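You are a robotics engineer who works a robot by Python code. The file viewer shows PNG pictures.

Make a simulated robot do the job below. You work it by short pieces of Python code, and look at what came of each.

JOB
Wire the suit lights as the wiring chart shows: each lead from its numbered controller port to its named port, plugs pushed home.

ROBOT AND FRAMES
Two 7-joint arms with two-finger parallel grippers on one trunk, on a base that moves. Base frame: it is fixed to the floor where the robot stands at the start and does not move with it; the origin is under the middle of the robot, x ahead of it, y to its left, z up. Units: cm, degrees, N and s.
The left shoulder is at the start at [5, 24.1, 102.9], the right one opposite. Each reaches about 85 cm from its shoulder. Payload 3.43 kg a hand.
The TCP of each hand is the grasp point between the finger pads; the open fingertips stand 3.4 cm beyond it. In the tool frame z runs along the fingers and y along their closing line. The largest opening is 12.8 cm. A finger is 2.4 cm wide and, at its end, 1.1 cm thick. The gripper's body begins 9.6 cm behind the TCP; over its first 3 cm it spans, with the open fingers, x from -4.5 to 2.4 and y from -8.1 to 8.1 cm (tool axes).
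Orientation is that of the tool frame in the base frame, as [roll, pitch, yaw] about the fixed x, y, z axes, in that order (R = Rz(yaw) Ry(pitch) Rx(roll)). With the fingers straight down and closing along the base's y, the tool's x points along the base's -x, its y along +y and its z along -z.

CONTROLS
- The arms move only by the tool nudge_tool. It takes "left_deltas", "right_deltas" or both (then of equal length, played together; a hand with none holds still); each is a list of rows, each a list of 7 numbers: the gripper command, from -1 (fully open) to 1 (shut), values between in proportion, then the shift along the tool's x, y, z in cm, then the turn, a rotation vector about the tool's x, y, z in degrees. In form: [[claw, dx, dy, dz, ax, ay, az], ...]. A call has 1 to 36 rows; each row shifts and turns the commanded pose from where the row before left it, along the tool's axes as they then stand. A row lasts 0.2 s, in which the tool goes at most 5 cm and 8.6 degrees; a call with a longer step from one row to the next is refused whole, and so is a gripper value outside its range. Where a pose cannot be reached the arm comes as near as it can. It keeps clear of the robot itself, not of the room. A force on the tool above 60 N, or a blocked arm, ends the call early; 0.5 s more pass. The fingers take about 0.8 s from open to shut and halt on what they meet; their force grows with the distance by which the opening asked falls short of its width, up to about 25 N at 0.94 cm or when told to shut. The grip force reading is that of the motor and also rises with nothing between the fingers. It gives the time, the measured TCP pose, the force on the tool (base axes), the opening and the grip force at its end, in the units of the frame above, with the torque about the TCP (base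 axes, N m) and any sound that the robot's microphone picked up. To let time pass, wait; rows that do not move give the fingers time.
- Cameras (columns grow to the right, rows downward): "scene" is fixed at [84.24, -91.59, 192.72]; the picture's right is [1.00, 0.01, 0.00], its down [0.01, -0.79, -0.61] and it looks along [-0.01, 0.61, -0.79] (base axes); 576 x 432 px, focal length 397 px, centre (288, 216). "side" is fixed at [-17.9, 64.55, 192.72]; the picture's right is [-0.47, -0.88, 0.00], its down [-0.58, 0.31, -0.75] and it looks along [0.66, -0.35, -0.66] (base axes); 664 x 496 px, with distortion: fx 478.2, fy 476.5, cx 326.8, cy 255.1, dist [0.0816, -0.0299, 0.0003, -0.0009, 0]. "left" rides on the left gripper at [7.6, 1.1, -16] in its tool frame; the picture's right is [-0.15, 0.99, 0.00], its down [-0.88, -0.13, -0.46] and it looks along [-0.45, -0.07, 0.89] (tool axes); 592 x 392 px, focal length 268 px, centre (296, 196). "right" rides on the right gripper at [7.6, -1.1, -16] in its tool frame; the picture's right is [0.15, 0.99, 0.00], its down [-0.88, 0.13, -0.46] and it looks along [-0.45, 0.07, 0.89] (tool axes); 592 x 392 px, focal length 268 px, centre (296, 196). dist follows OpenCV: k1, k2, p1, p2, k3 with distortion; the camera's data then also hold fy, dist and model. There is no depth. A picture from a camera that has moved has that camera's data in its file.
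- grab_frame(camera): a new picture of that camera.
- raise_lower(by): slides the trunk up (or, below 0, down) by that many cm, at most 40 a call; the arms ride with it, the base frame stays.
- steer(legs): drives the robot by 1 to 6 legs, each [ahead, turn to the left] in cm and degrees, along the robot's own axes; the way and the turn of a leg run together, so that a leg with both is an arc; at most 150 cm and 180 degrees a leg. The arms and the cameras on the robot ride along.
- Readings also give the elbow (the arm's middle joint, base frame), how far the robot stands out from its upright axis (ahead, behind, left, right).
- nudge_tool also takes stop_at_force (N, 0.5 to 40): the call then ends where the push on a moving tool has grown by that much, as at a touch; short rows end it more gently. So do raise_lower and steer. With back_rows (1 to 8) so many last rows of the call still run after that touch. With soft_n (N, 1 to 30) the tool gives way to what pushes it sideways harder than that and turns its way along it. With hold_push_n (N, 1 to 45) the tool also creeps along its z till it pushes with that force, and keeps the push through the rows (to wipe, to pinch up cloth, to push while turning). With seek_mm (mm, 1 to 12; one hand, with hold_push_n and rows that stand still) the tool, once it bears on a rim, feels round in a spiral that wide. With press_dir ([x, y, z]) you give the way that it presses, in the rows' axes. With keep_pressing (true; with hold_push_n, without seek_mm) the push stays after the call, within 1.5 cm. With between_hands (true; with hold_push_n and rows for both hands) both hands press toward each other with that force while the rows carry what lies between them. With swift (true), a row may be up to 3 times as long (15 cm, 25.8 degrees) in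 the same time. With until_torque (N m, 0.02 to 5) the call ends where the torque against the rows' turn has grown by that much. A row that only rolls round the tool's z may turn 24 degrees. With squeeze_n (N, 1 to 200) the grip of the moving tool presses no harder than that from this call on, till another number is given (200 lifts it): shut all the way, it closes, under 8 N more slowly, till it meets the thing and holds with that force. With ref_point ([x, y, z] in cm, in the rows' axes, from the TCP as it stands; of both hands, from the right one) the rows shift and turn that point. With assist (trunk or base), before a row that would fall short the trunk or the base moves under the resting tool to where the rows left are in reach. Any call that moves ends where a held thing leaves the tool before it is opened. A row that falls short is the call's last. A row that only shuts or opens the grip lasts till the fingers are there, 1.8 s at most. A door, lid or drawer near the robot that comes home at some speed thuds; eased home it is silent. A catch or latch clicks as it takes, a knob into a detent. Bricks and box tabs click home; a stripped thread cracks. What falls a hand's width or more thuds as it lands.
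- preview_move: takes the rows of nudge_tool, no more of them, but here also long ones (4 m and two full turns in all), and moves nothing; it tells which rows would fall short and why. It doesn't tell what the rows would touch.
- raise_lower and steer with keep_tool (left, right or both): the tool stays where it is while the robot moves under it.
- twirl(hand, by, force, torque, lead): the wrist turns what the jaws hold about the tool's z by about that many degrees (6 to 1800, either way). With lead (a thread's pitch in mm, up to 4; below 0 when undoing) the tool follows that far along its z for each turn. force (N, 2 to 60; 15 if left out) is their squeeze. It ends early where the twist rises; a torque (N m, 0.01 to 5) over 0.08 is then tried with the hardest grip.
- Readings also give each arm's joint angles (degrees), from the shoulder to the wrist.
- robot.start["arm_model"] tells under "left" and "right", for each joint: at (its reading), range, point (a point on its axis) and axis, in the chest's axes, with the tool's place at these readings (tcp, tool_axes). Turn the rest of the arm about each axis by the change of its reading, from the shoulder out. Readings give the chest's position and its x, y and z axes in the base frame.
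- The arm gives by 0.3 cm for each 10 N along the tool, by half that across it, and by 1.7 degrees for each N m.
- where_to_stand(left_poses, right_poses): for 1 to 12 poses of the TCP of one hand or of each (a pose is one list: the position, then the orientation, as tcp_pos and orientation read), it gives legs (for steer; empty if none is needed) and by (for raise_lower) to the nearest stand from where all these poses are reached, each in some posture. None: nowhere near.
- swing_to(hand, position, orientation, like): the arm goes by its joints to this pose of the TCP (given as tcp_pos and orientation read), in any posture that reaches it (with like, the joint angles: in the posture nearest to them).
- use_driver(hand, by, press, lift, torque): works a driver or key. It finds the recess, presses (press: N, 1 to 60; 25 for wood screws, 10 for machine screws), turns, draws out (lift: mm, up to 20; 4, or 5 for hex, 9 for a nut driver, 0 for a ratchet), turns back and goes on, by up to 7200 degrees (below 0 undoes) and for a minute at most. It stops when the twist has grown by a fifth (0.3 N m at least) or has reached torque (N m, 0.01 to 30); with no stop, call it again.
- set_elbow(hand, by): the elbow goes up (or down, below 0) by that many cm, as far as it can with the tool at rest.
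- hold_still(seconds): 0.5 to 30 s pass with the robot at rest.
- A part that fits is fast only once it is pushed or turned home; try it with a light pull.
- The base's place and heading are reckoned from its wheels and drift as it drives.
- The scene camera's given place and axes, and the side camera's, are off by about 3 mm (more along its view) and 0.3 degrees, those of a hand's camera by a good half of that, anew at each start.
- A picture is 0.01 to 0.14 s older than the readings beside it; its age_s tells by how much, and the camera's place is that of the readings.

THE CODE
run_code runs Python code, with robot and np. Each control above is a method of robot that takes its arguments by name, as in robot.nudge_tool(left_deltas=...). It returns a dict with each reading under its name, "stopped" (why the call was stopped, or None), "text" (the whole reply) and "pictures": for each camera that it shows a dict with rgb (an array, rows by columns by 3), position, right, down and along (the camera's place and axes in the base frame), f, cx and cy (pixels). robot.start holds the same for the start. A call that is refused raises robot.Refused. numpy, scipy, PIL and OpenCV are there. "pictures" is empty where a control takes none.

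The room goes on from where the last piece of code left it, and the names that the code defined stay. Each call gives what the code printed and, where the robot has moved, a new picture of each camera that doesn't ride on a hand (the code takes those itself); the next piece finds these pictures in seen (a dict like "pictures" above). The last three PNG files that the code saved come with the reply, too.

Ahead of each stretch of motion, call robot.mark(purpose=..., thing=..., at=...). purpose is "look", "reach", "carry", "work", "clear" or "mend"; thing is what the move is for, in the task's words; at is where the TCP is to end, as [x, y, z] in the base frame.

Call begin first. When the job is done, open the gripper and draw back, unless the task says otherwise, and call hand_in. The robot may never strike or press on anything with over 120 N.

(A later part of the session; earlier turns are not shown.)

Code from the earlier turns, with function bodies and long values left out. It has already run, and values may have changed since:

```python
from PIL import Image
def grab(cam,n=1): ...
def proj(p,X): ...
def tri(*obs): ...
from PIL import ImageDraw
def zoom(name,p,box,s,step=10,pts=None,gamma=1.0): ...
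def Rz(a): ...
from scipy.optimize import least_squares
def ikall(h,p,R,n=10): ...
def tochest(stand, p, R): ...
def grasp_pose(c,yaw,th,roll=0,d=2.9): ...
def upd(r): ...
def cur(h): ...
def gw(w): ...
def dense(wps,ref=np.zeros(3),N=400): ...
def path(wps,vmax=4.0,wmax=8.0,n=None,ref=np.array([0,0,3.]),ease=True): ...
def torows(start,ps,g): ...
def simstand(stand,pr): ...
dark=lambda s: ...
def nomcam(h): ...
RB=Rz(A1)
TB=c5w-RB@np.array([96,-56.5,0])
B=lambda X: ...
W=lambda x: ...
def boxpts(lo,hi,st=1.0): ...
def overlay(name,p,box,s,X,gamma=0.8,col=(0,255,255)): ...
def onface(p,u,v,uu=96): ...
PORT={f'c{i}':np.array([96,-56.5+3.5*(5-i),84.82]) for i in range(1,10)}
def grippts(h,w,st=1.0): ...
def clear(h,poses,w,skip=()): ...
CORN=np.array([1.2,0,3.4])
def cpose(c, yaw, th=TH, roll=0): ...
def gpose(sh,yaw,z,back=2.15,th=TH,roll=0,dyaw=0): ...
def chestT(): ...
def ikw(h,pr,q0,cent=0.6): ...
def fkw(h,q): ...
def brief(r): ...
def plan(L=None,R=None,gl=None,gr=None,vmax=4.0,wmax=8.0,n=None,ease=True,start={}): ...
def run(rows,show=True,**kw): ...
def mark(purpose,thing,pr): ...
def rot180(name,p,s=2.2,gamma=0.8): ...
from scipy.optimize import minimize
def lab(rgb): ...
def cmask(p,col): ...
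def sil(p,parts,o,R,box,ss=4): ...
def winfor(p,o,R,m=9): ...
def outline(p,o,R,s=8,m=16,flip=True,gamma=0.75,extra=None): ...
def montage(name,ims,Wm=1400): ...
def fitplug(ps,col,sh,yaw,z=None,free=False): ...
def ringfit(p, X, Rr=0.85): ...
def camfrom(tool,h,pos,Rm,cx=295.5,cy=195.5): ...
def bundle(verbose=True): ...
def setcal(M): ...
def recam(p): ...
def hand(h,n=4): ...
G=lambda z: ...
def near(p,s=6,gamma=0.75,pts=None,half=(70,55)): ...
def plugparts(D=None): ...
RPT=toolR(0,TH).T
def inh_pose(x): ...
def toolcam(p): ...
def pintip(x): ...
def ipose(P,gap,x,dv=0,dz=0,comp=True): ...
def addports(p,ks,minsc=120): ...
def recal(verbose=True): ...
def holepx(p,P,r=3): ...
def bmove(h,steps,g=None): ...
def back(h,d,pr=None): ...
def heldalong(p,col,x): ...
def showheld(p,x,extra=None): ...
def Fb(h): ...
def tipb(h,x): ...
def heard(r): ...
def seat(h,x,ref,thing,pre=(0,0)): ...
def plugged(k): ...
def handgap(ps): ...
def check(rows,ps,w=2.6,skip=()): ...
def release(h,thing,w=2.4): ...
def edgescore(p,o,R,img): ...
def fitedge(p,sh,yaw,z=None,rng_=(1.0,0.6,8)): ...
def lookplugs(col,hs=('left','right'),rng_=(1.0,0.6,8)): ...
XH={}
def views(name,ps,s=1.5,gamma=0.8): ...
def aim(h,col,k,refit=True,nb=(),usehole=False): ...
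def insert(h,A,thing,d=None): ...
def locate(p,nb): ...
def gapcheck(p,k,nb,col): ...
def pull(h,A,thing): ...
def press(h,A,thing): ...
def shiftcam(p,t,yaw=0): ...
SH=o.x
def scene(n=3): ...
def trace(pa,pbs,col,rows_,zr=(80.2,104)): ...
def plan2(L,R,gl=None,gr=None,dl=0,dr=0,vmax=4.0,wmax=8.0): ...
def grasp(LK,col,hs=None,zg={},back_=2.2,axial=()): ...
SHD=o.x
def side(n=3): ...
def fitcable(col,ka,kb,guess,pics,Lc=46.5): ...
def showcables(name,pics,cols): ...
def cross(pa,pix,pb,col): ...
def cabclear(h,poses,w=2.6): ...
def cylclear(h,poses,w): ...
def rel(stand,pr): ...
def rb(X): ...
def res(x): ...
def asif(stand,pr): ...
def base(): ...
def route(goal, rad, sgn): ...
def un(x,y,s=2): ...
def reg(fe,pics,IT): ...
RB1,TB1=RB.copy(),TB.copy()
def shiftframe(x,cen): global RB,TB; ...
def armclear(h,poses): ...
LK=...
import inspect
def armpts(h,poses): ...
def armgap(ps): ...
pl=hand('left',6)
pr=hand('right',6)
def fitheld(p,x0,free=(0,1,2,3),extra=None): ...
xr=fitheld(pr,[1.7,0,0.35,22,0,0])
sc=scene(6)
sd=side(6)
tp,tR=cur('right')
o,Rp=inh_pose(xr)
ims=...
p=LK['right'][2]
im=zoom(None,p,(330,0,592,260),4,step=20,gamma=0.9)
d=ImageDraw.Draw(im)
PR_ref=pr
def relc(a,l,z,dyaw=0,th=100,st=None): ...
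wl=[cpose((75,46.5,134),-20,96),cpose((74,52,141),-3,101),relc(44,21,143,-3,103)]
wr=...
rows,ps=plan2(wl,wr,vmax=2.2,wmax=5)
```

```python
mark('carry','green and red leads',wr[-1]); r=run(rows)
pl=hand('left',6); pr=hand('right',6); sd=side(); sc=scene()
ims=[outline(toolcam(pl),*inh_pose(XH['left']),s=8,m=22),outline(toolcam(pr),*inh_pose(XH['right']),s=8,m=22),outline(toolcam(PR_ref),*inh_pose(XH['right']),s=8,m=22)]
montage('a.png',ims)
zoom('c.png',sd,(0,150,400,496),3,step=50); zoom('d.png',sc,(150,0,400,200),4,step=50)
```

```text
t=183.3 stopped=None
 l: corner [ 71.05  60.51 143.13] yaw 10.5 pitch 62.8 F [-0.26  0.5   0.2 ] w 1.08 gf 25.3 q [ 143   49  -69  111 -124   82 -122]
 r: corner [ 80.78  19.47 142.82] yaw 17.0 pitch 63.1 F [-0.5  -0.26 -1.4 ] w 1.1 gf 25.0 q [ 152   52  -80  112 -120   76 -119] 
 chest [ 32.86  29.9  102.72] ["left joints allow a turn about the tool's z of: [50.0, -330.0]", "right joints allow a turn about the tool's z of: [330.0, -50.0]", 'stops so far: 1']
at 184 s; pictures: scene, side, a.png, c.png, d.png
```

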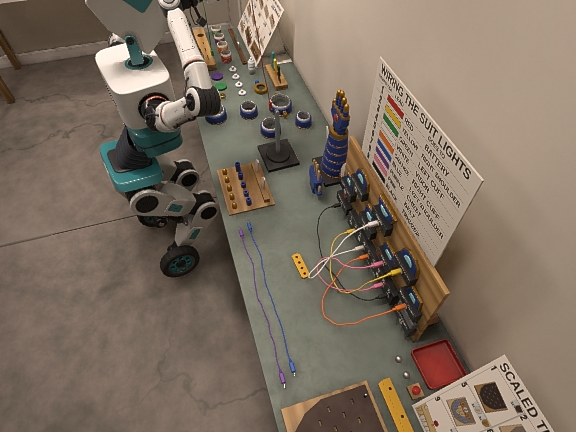

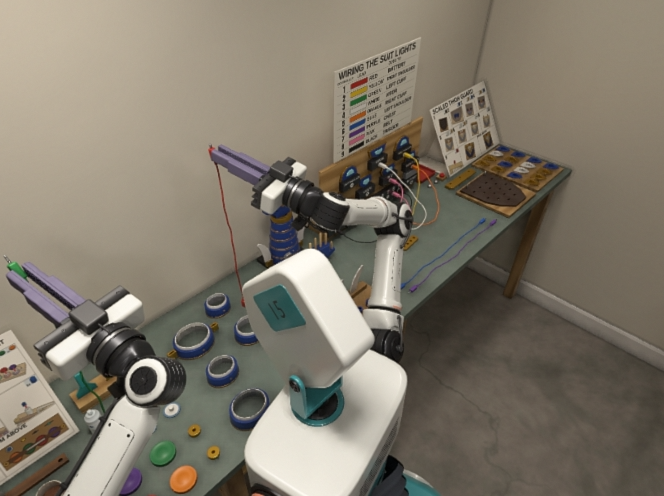

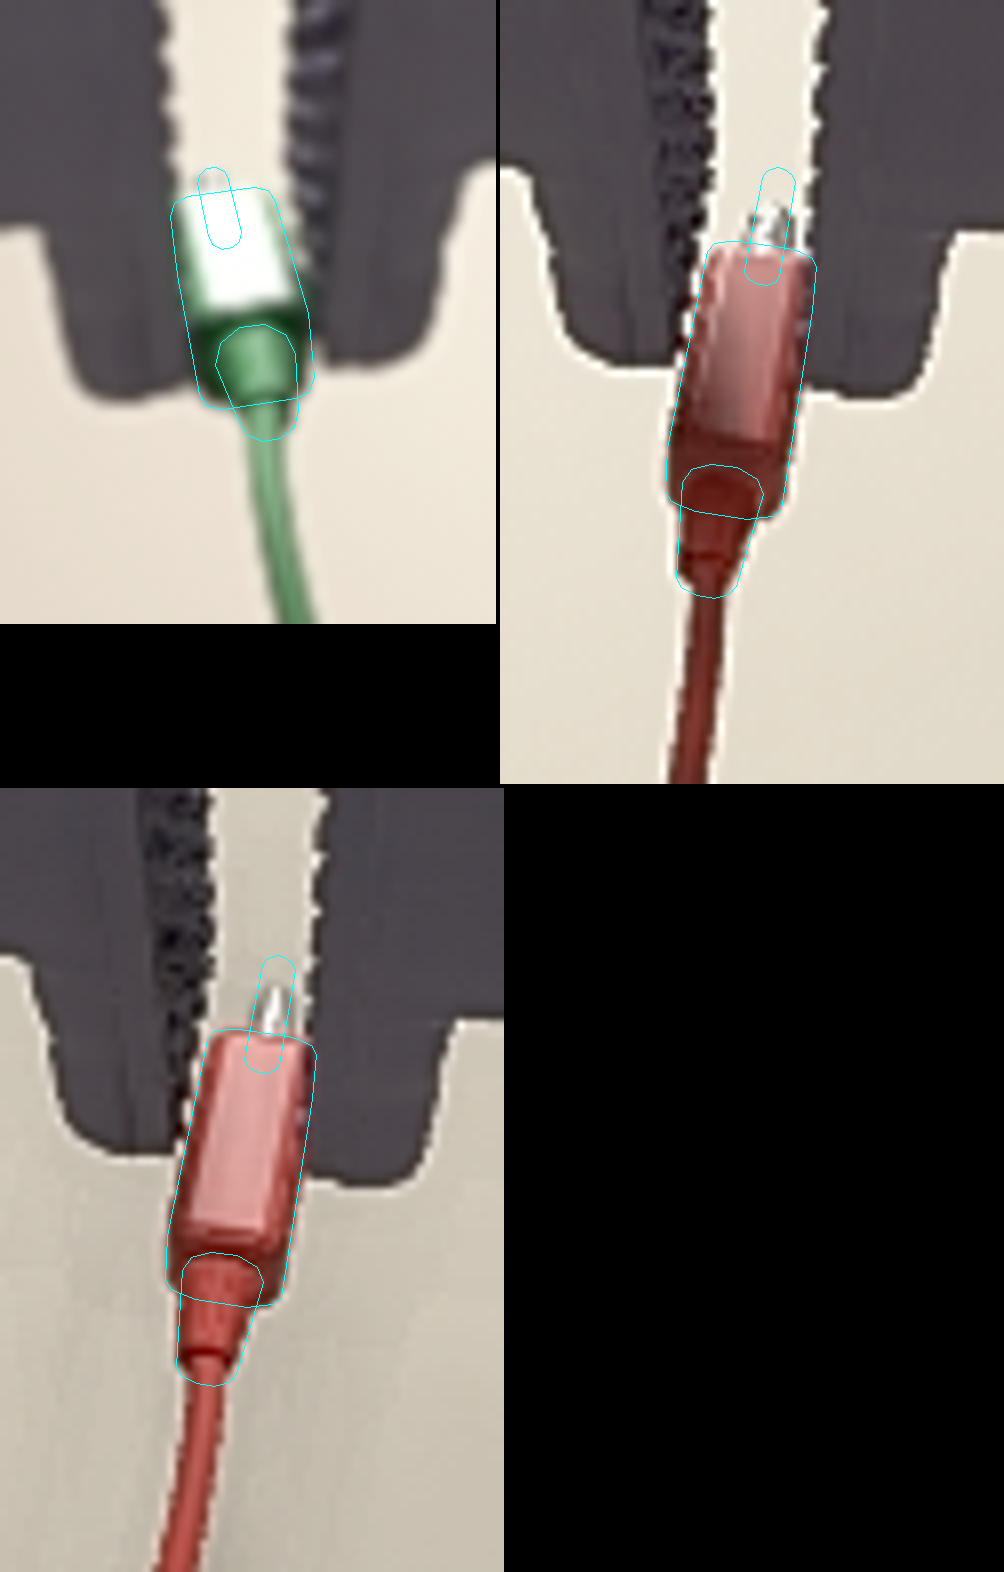

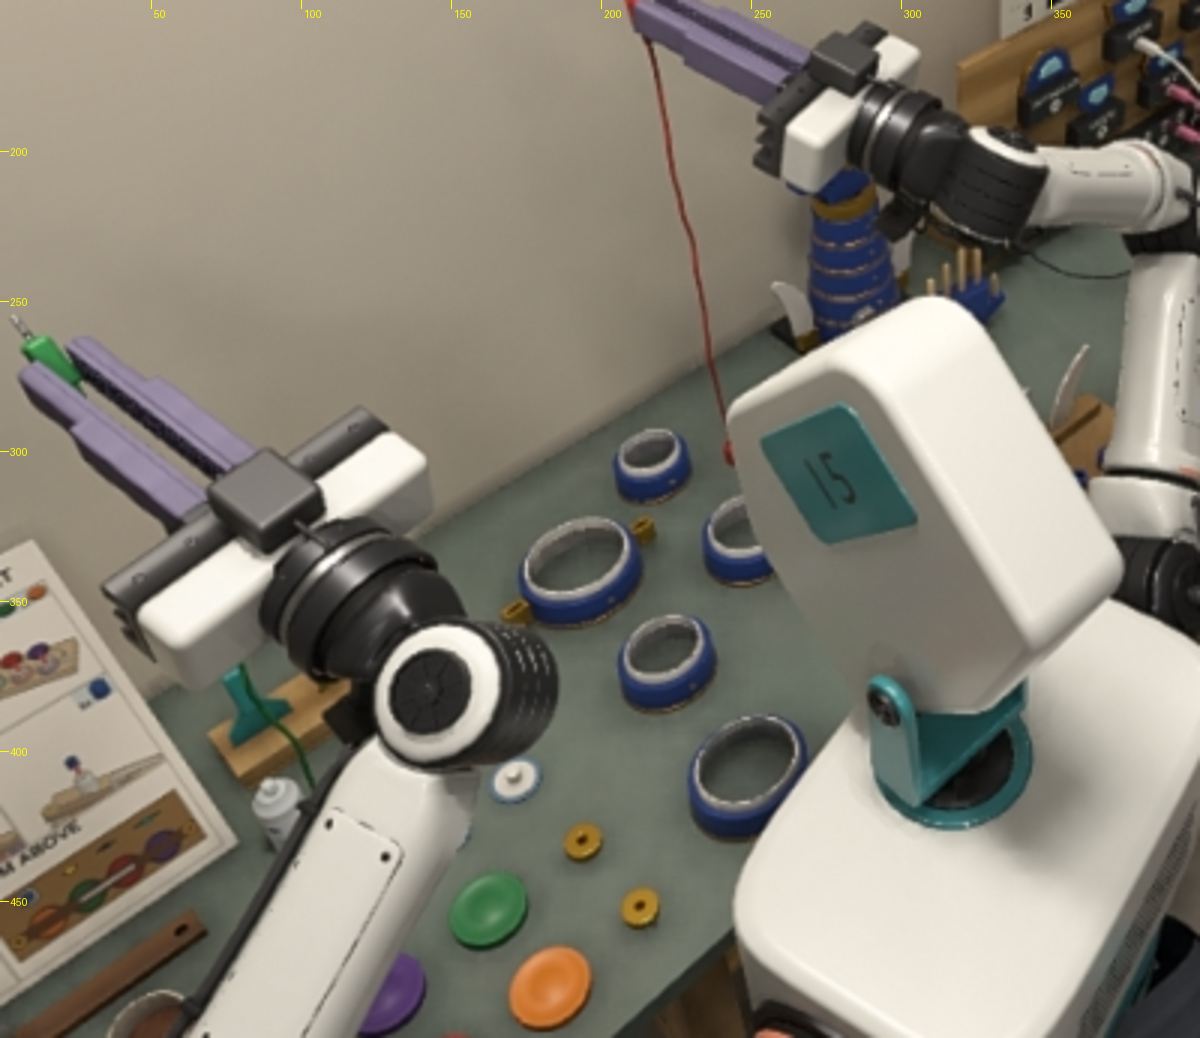

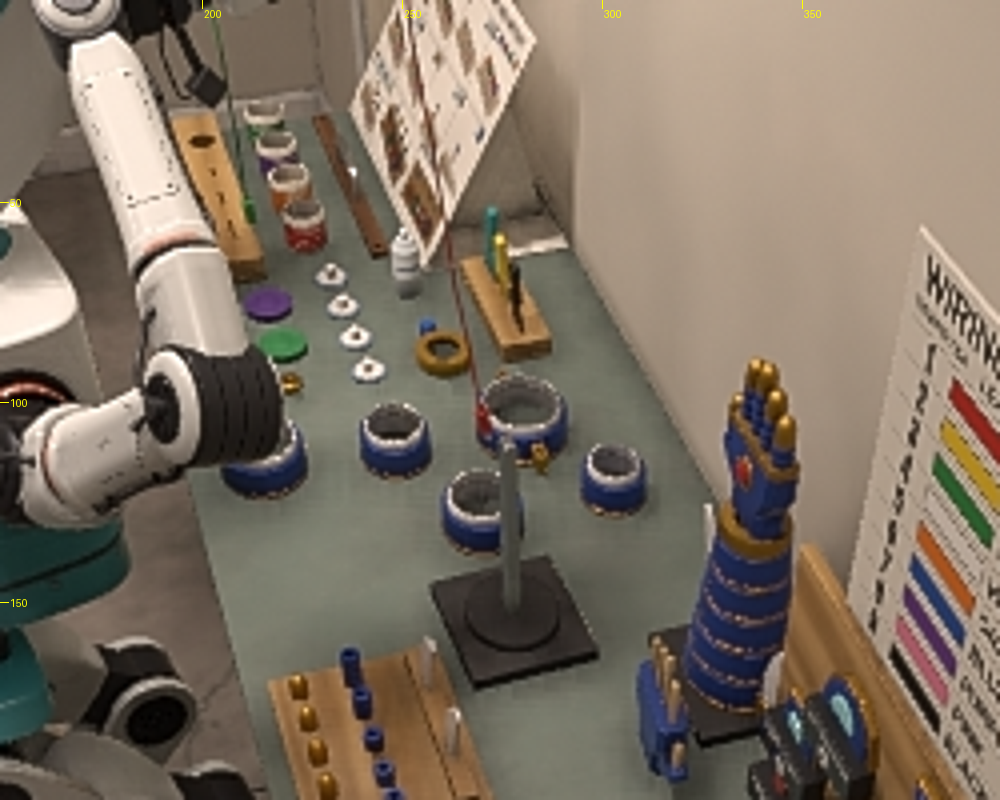

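```python
def sim(st,legs):
    u,v,h=st
    for a,t in legs:
        m=np.radians(h+t/2); c=a*np.sinc(np.radians(t)/2/np.pi); u+=c*np.cos(m); v+=c*np.sin(m); h+=t
    return np.array([u,v,h])
goal=np.array([31.2,-56.0,0]); st=base(); l1=[-21.,72.]; s1=sim(st,[l1])
L_=(goal[1]-s1[1])/np.sin(np.radians(s1[2])); s2=sim(s1,[[L_,0]])
legs=[l1,[float(L_),0.],[0.,float(-s2[2])],[float(goal[0]-s2[0]),0.]]
print(st,s1,s2,legs,sim(st,legs))
RB2,TB2=RB.copy(),TB.copy()
mark('carry','green and red leads',relc(44,21,143,-3,103,st=goal))
r=upd(robot.steer(legs=legs)); brief(r); print(base())
pl=hand('left',6); pr=hand('right',6); sd=side(); sc=scene()
ims=[outline(toolcam(pl),*inh_pose(XH['left']),s=8,m=22),outline(toolcam(pr),*inh_pose(XH['right']),s=8,m=22)]
montage('a.png',ims)
zoom('d.png',sc,(100,100,450,432),3,step=50)
```

```text
[33.28 29.73 13.64] [20.56 14.76 85.64] [ 15.16 -56.    85.64] [[-21.0, 72.0], [-70.96492580490192, 0.0], [0.0, -85.63620217999187], [16.038084033700887, 0.0]] [ 31.2 -56.    0. ]
t=196.1 stopped=None
 l: corner [ 74.06 -35.76 143.07] yaw -3.0 pitch 62.7 F [ 0.44  0.07 -0.8 ] w 1.08 gf 25.0 q [ 143   49  -69  111 -124   82 -122]
 r: corner [ 73.74 -77.86 142.89] yaw 3.3 pitch 62.9 F [ 0.7  -0.43 -0.1 ] w 1.1 gf 25.0 q [ 152   52  -80  112 -120   76 -119] 
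 chest [ 29.86 -56.63 102.69] ['stops so far: 1']
[ 29.86 -56.54  -0.06]
at 197 s; pictures: scene, side, a.png, d.png
```

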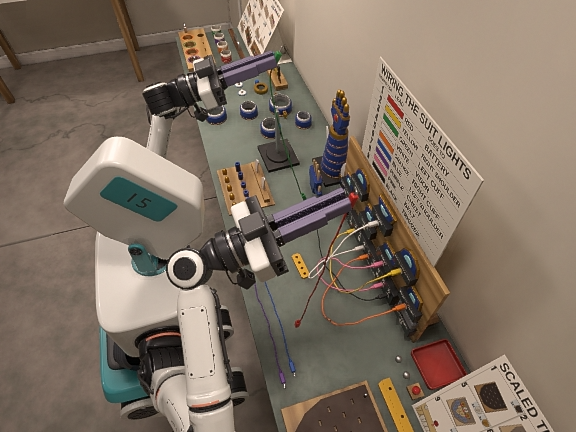

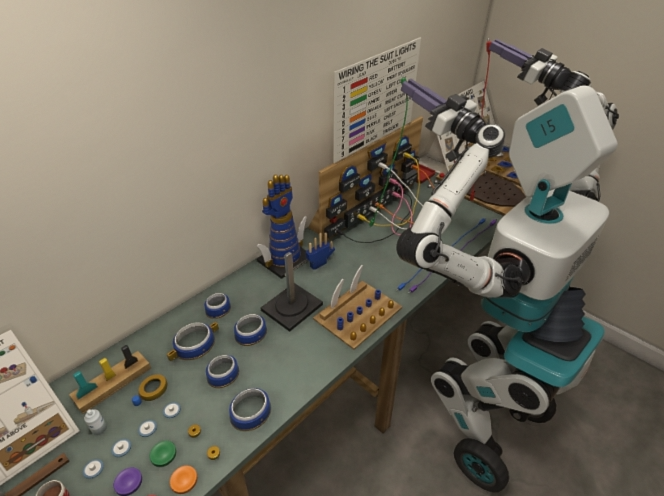

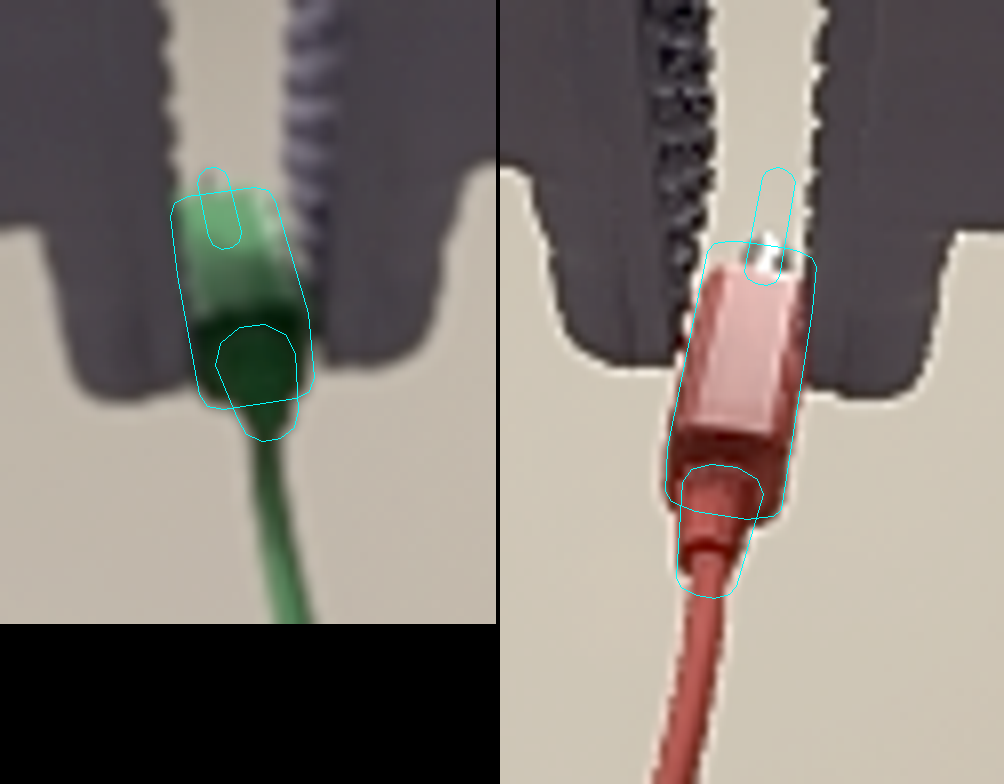

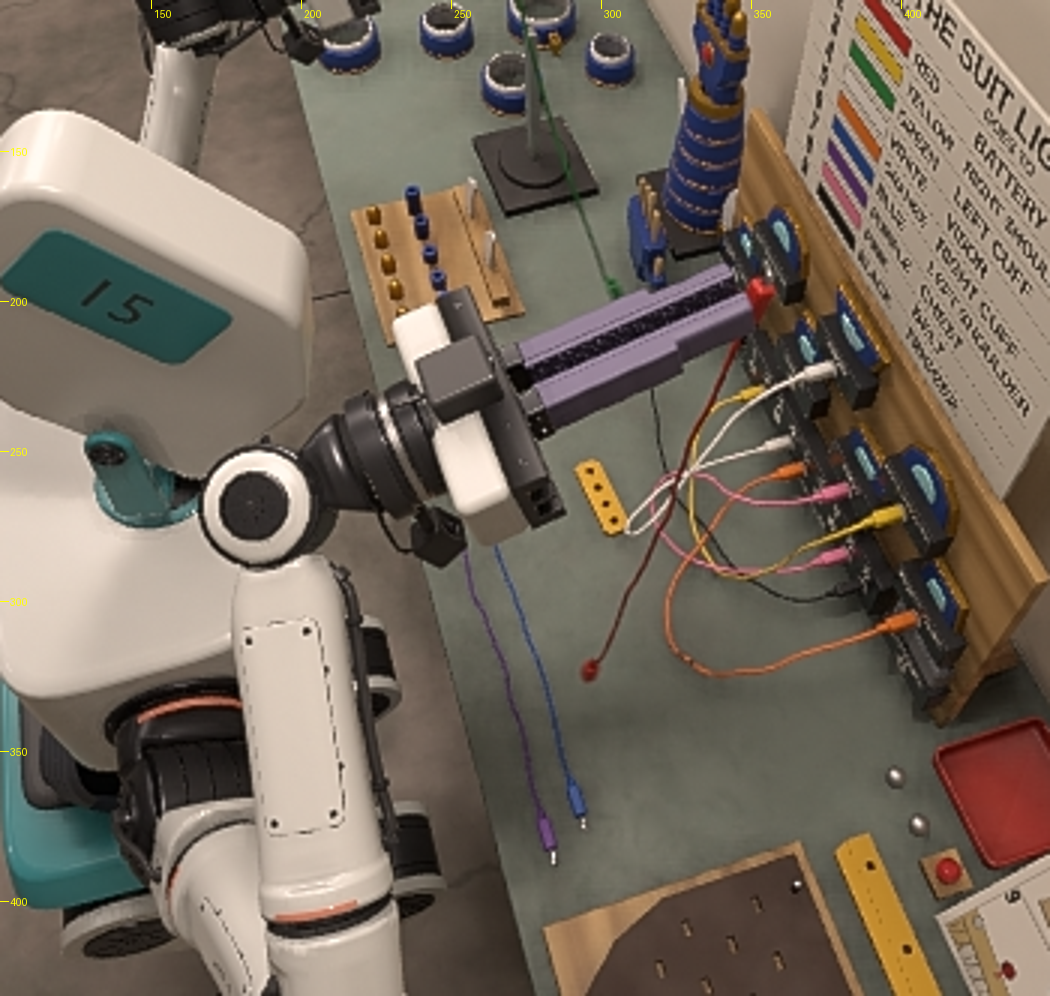

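```python
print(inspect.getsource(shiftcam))
def reframe(p):
    q=dict(p); Rr=RB@RB1.T; q['position']=RB@(RB1.T@(np.array(p['position'])-TB1))+TB
    for k in ('right','down','along'): q[k]=Rr@np.array(p[k])
    return q
def scene(n=3): return reframe(shiftcam(grab('scene',n),SH[:3],SH[3]))
def side(n=3): return reframe(shiftcam(grab('side',n),SHD[:3],SHD[3]))
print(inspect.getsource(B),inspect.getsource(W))
sc=scene(6); sd=side(6); ims=[]
def fingerpts(h):
    p,R=cur(h); w=0.55
    return np.array([[x,s*y,3.4] for x in (-1.2,1.2) for s in (1,-1) for y in (w,w+1.1)])@R.T+p
for c in (sc,sd):
    for h in ('left','right'):
        uv=proj(c,np.vstack([fingerpts(h),W(tipb(h,XH[h]))])); m=uv.mean(0).astype(int)
        ims.append(zoom(None,c,(m[0]-20,m[1]-20,m[0]+20,m[1]+20),13,step=5,pts=uv))
montage('a.png',ims)
uv=proj(sc,W(np.array(list(PORT.values())))); zoom('b.png',sc,(330,170,440,340),6,pts=uv)
pl=hand('left',6); pr=hand('right',6)
montage('c.png',[Image.fromarray(p['rgb']).rotate(180).resize((888,588),Image.BICUBIC) for p in (pl,pr)],Wm=900)
```

```text
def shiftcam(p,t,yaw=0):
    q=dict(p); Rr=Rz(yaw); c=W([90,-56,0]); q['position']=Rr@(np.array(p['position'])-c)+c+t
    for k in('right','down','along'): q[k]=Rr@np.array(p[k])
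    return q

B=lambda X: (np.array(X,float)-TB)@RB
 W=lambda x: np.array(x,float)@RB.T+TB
at 202 s; pictures: a.png, b.png, c.png
```

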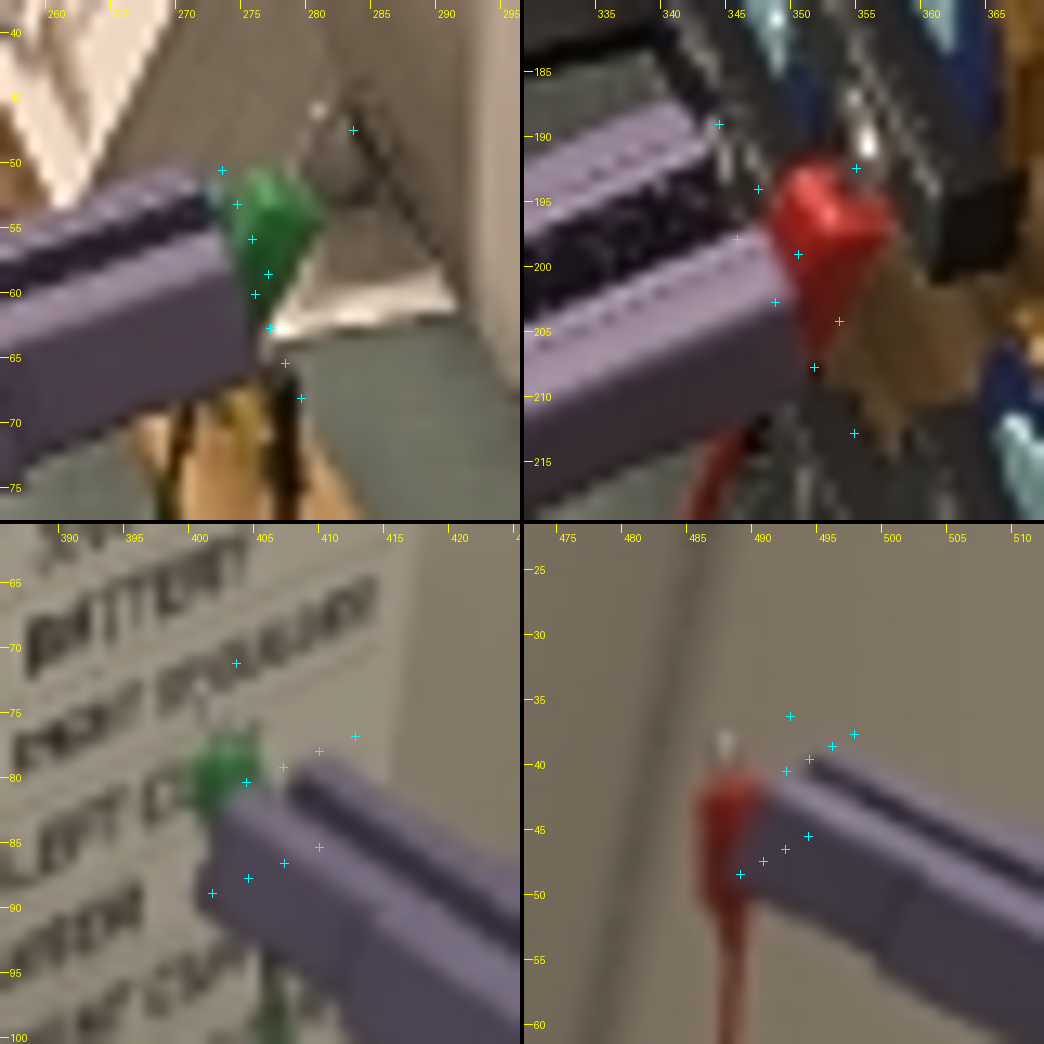

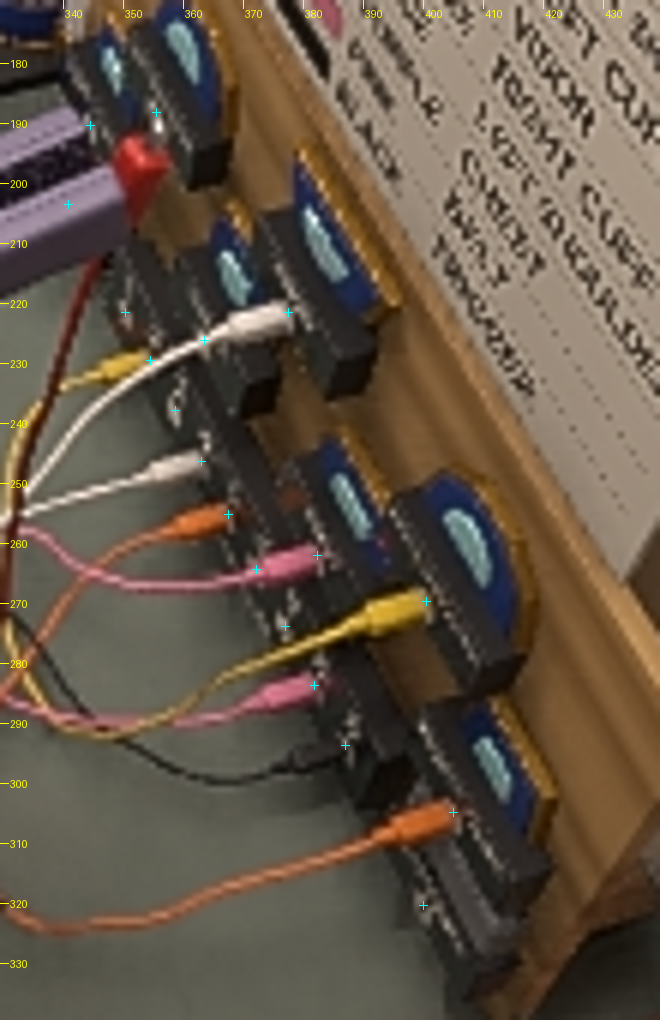

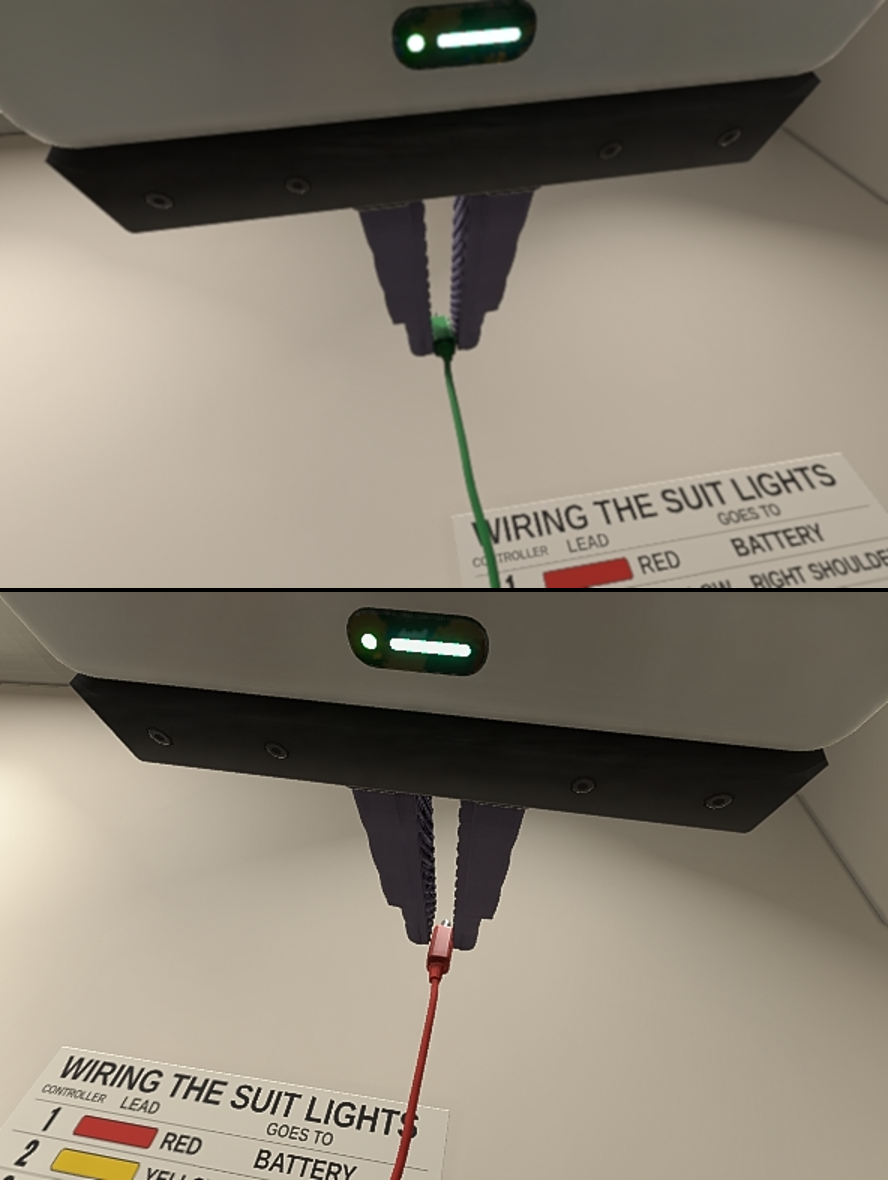

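```python
x2=fitheld(pr,[1.5,0,0.35,14,0,0])
ims=[outline(toolcam(pr),*inh_pose(x2),s=10,m=14),outline(toolcam(PR_ref),*inh_pose(xr),s=10,m=14)]
montage('a.png',ims)
print(robot.grab_frame(camera='scene').get('time_s'))
```

```text
12.8 [ 1.25 -0.03  0.25  9.52  0.    0.  ]
12.8 [ 1.23 -0.03  0.27  9.52  0.    0.  ]
12.8 [ 1.25 -0.02  0.22  8.19  0.    0.  ]
12.8 [ 1.22 -0.02  0.23  8.    0.    0.  ]
12.7 [ 1.53  0.    0.11 12.89  0.    0.  ]
12.6 [ 1.67  0.01  0.02 12.11  0.    0.  ]
None
at 202 s; pictures: a.png
```

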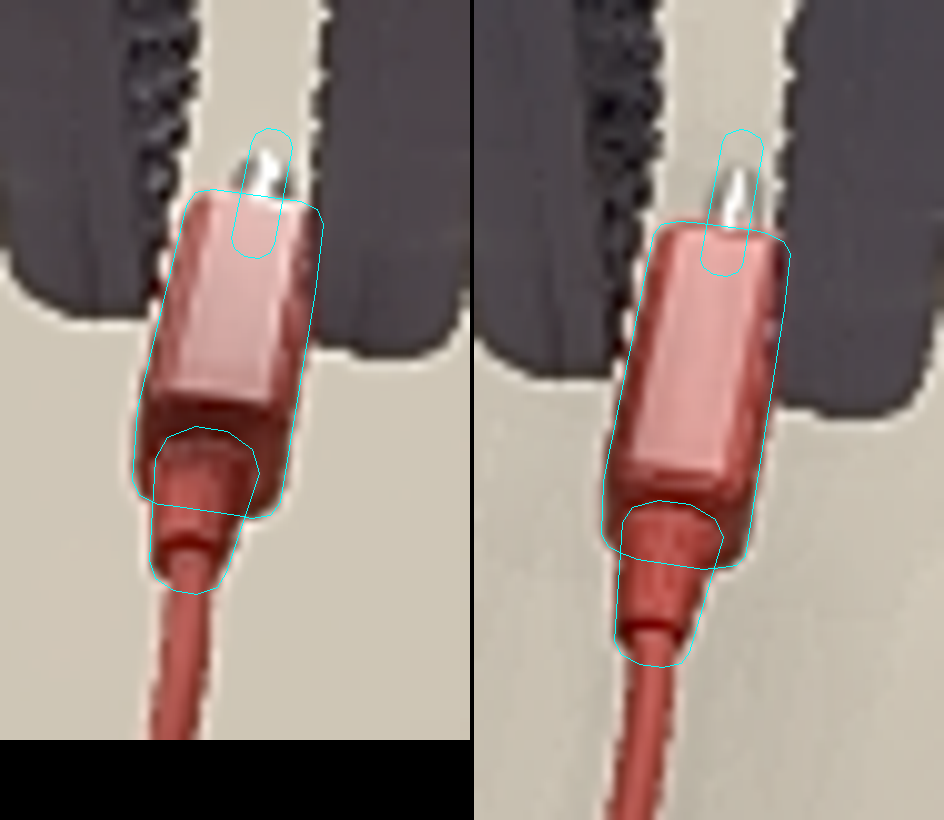

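```python
XH['right']=x2.copy()
g=tri((sc,281,46),(sd,401,73.2)); print(B(g[0])-tipb('left',XH['left']),g[1])
# finger corners (lower, outer, nearest the camera)
pL=fingerpts('left'); pR=fingerpts('right')
for nm,P_,c in (('L',pL,sc),('R',pR,sc),('L',pL,sd),('R',pR,sd)): print(nm,np.round(proj(c,P_),1).tolist())
obs=[(sc,W(tipb('left',XH['left'])),(281,46)),(sd,W(tipb('left',XH['left'])),(401,73.2))]
def near_(c,P_,uv): q=proj(c,P_); return P_[np.argmin(np.linalg.norm(q-uv,axis=1))]
obs+=[(sc,near_(sc,pL,(279.7,68.1)),(276.7,66)),(sc,near_(sc,pR,(355,212.8)),(352.6,209.7)),(sd,near_(sd,pL,(401.8,89)),(400.3,90.3)),(sd,near_(sd,pR,(489.2,48.5)),(488.3,50.3))]
def res(x): return np.concatenate([proj(c,W(Rz(x[2])@(B(X)-[74,-56,0])+[74+x[0],-56+x[1],x[3]]))[0]-uv for c,X,uv in obs]+[[x[2]*1.0,x[3]*3]])
o=least_squares(res,np.zeros(4)); print(o.x,np.round(o.fun,1))
```

```text
[-0.19  1.23 -0.19] [0.08, 0.08]
L [[274.7, 53.2], [273.6, 50.6], [275.9, 55.9], [277.1, 58.6], [277.3, 62.8], [276.2, 60.1], [278.5, 65.5], [279.7, 68.2]]
R [[347.6, 194.0], [344.5, 189.1], [350.6, 199.1], [353.8, 204.3], [348.9, 202.8], [345.9, 197.9], [351.9, 207.8], [354.9, 212.9]]
L [[407.3, 79.2], [404.5, 80.4], [410.1, 78.0], [412.8, 76.9], [404.6, 87.8], [401.9, 89.0], [407.4, 86.6], [410.1, 85.4]]
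R [[494.5, 39.6], [492.7, 40.6], [496.2, 38.6], [497.9, 37.7], [490.9, 47.5], [489.2, 48.5], [492.6, 46.5], [494.4, 45.5]]
[-0.17  0.94  0.22 -0.12] [ 0.3  0.   1.1 -0.3  0.7  0.5 -0.6 -0.7  0.   0.5 -0.6 -0.5  0.2 -0.3]
at 202 s; pictures: none, as the robot has not moved
```

```python
shiftframe([0.17,-0.94,-0.2],[74,-56,0]); print(base(),tipb('left',XH['left']))
sc=scene(6); sd=side(6)
zoom('a.png',sc,(260,150,440,400),4,step=20); zoom('b.png',sd,(320,140,470,300),6,step=20)
XL=XH['left']
wl=[cpose((79,-30.5,140),4,100),cpose((82,-27.3,135.5),8,97),cpose((80.8,-28.5,130.5),10,93),cpose((75.5,-34.2,122),10,84),cpose((71.5,-40.5,112),6,72),cpose((73,-45,102),2,60),cpose((79.5,-47.3,94),0,48),cpose((85.5,-48.6,88.3),0,41),ipose(PORT['c3'],2.2,XL,dz=0.2)]
rows,ps=plan(L=wl,vmax=2.8,wmax=6)
ok=check(rows,ps,1.1); print(armgap(ps)); print(armclear('left',ps['left']))
```

```text
[ 29.69 -55.76   0.14] [ 75.16 -34.9  146.76]
left 30 rows; clear ((1.56, 'plug_c2', 29), 84.76)
hand gap (np.float64(27.8), 21)
every row is in reach
[32.0, 32.6, 33.4, 34.1, 34.9, 34.8, 34.0, 33.1, 32.2, 31.2, 30.3, 29.6, 29.2, 28.8, 28.3, 27.9, 27.7, 27.7, 27.7, 28.0, 28.1, 28.3, 28.6, 29.3, 29.9, 30.7, 31.8, 33.1, 34.2, 34.8]
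((12.6, 'blades', 29), 'elbow', array([ 63.04, -21.81, 110.34]), array([ 106,   22, -103,   98, -116,   72,  -98]))
at 202 s; pictures: scene, side, a.png, b.png
```

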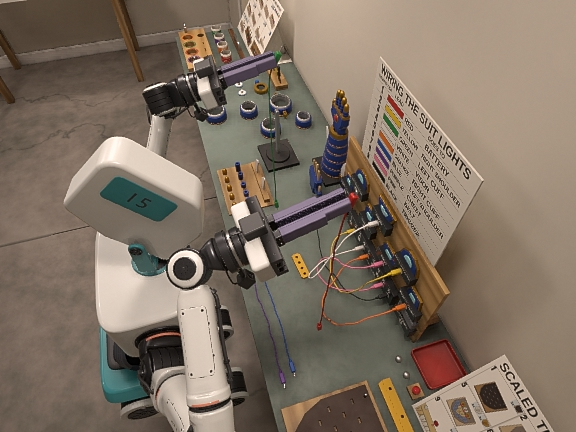

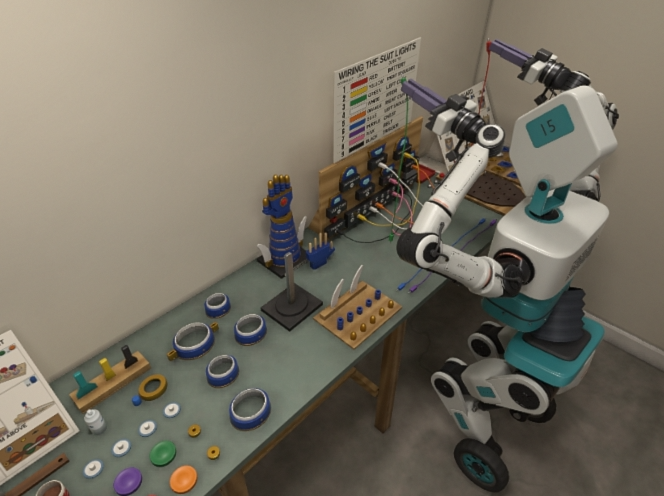

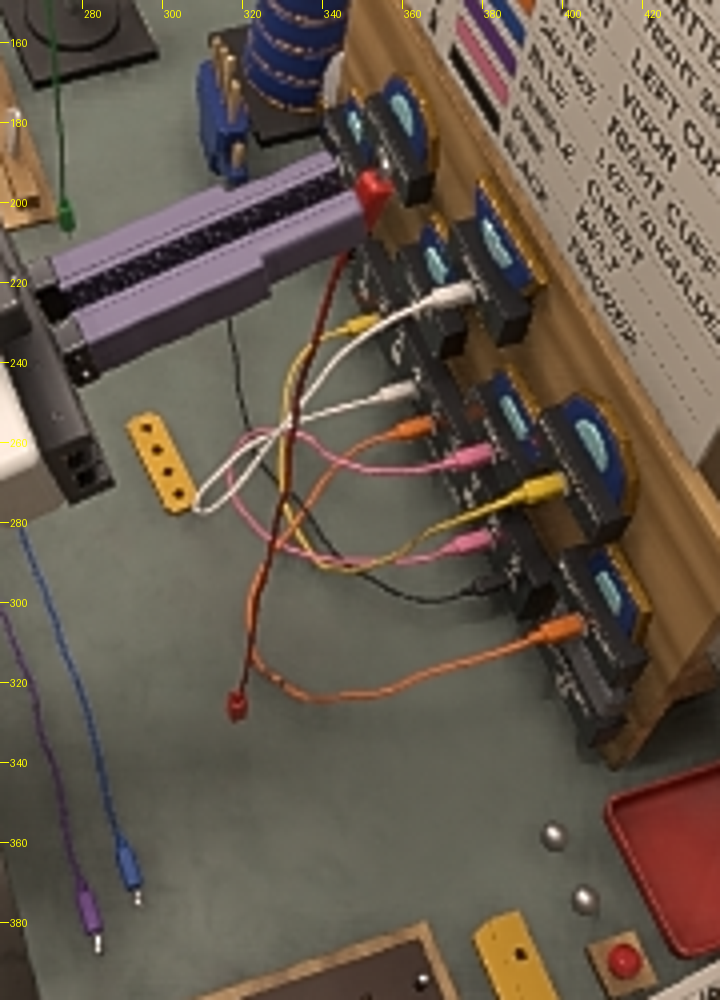

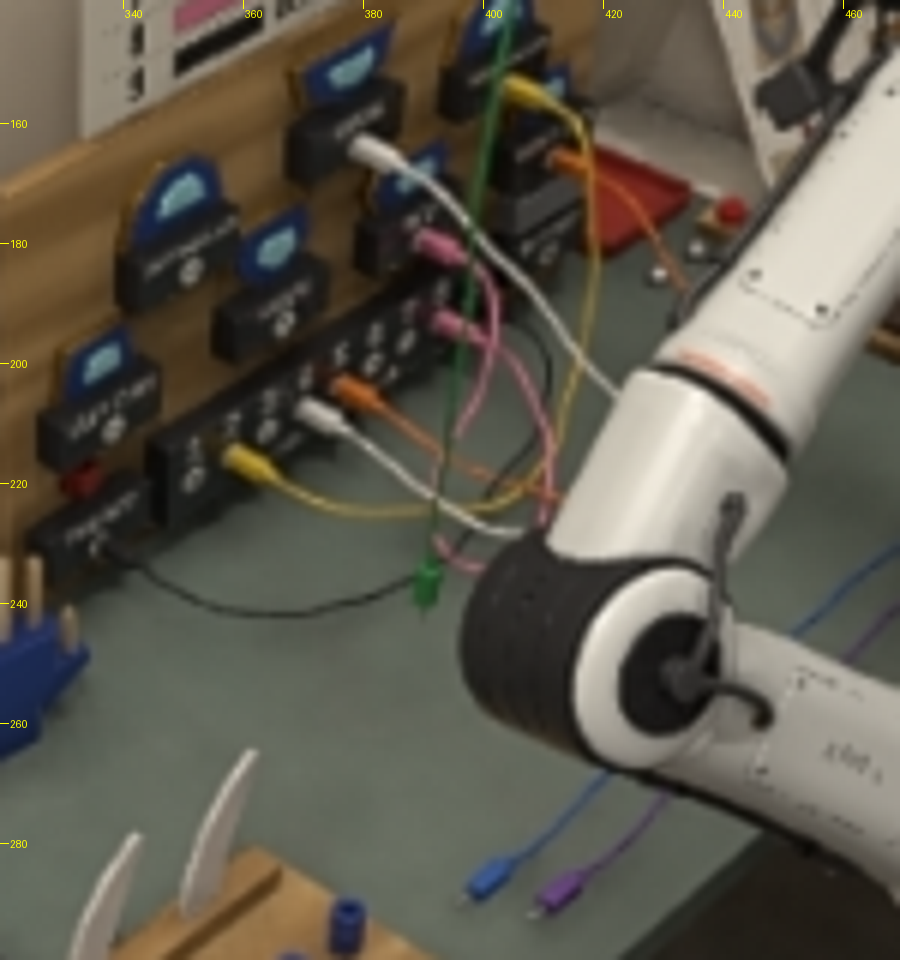

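```python
g=tri((sc,276.3,207.5),(sd,390.3,241.5)); print(B(g[0]),g[1], 'hand corner',B(cur('left')[0]+cur('left')[1]@CORN))
import time
for i in range(4):
    f=robot.grab_frame(camera='scene'); im=f['pictures']['scene']['rgb'].astype(int)[180:225,255:320]
    m=(im[...,1]-im[...,0]>30)&(im[...,1]-im[...,2]>25); yy,xx=np.nonzero(m); k=yy>yy.max()-6
    print([ (k_,f[k_]) for k_ in f if 'time' in k_],xx[k].mean()+255,yy[k].mean()+180); time.sleep(0.3)
```

```text
[ 72.74 -34.97  92.29] [0.06, 0.06] hand corner [ 73.82 -34.82 143.07]
[] 276.25 202.25
[] 276.1666666666667 202.83333333333334
[] 276.14285714285717 202.42857142857142
[] 276.2857142857143 202.85714285714286
at 202 s; pictures: none, as the robot has not moved
```

```python
wl=[cpose((79,-30.5,139.5),4,100),cpose((82,-27.3,133.5),8,97),cpose((80.8,-28.5,129),10,93),cpose((75.5,-34.2,120.5),10,84),cpose((71.5,-40.5,111),6,72),cpose((73,-45,101.5),2,60),cpose((79.5,-47.3,94),0,48),cpose((85.5,-48.6,88.3),0,41),ipose(PORT['c3'],2.2,XL,dz=0.2)]
rows,ps=plan(L=wl,vmax=2.6,wmax=6)
if check(rows,ps,1.1):
    mark('carry','green lead, to controller port 3',wl[-1]); r=run(rows)
    pl=hand('left',8); pr=hand('right',4); views('a.png',[pl],s=2)
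    sc=scene(4); sd=side(4); zoom('b.png',sc,(240,150,440,400),4,step=20); zoom('c.png',sd,(320,140,470,300),6,step=20)
    for j in ('c1','c3','c6','c7','chest','Lcuff'):
        try: Y,uv,s=ringfit(pl,PORT[j]); print(j,Y-PORT[j],uv,round(s))
        except Exception as e: print(j,e)
```

```text
left 32 rows; clear ((1.56, 'plug_c2', 31), 84.76)
hand gap (np.float64(28.0), 22)
every row is in reach
t=208.6 stopped=None
 l: corner [ 90.27 -49.6   84.74] yaw 0.0 pitch 0.2 F [ 0.38 -0.12  0.  ] w 1.08 gf 24.9 q [ 106   22 -103   98 -117   73  -98]
 r: corner [ 73.68 -76.92 142.9 ] yaw 3.5 pitch 62.9 F [ 0.64 -0.3  -0.6 ] w 1.1 gf 25.1 q [ 152   52  -80  112 -120   76 -119] 
 chest [ 29.74 -55.85 102.69] ["left joints allow a turn about the tool's z of: [80.0, -310.0]", 'stops so far: 1']
c1 [0.   0.14 0.06] [377.29 179.5 ] 239
c3 [0.   0.14 0.06] [303.92 189.49] 96
c6 [0.   0.21 0.07] [199.48 203.85] 207
c7 [0.   0.24 0.09] [165.91 208.52] 181
chest [ 0.   -0.88 -0.73] [289.5  264.87] 3
Lcuff [ 0.   -0.32  0.5 ] [486.45 257.39] 11
at 209 s; pictures: scene, side, a.png, b.png, c.png
```

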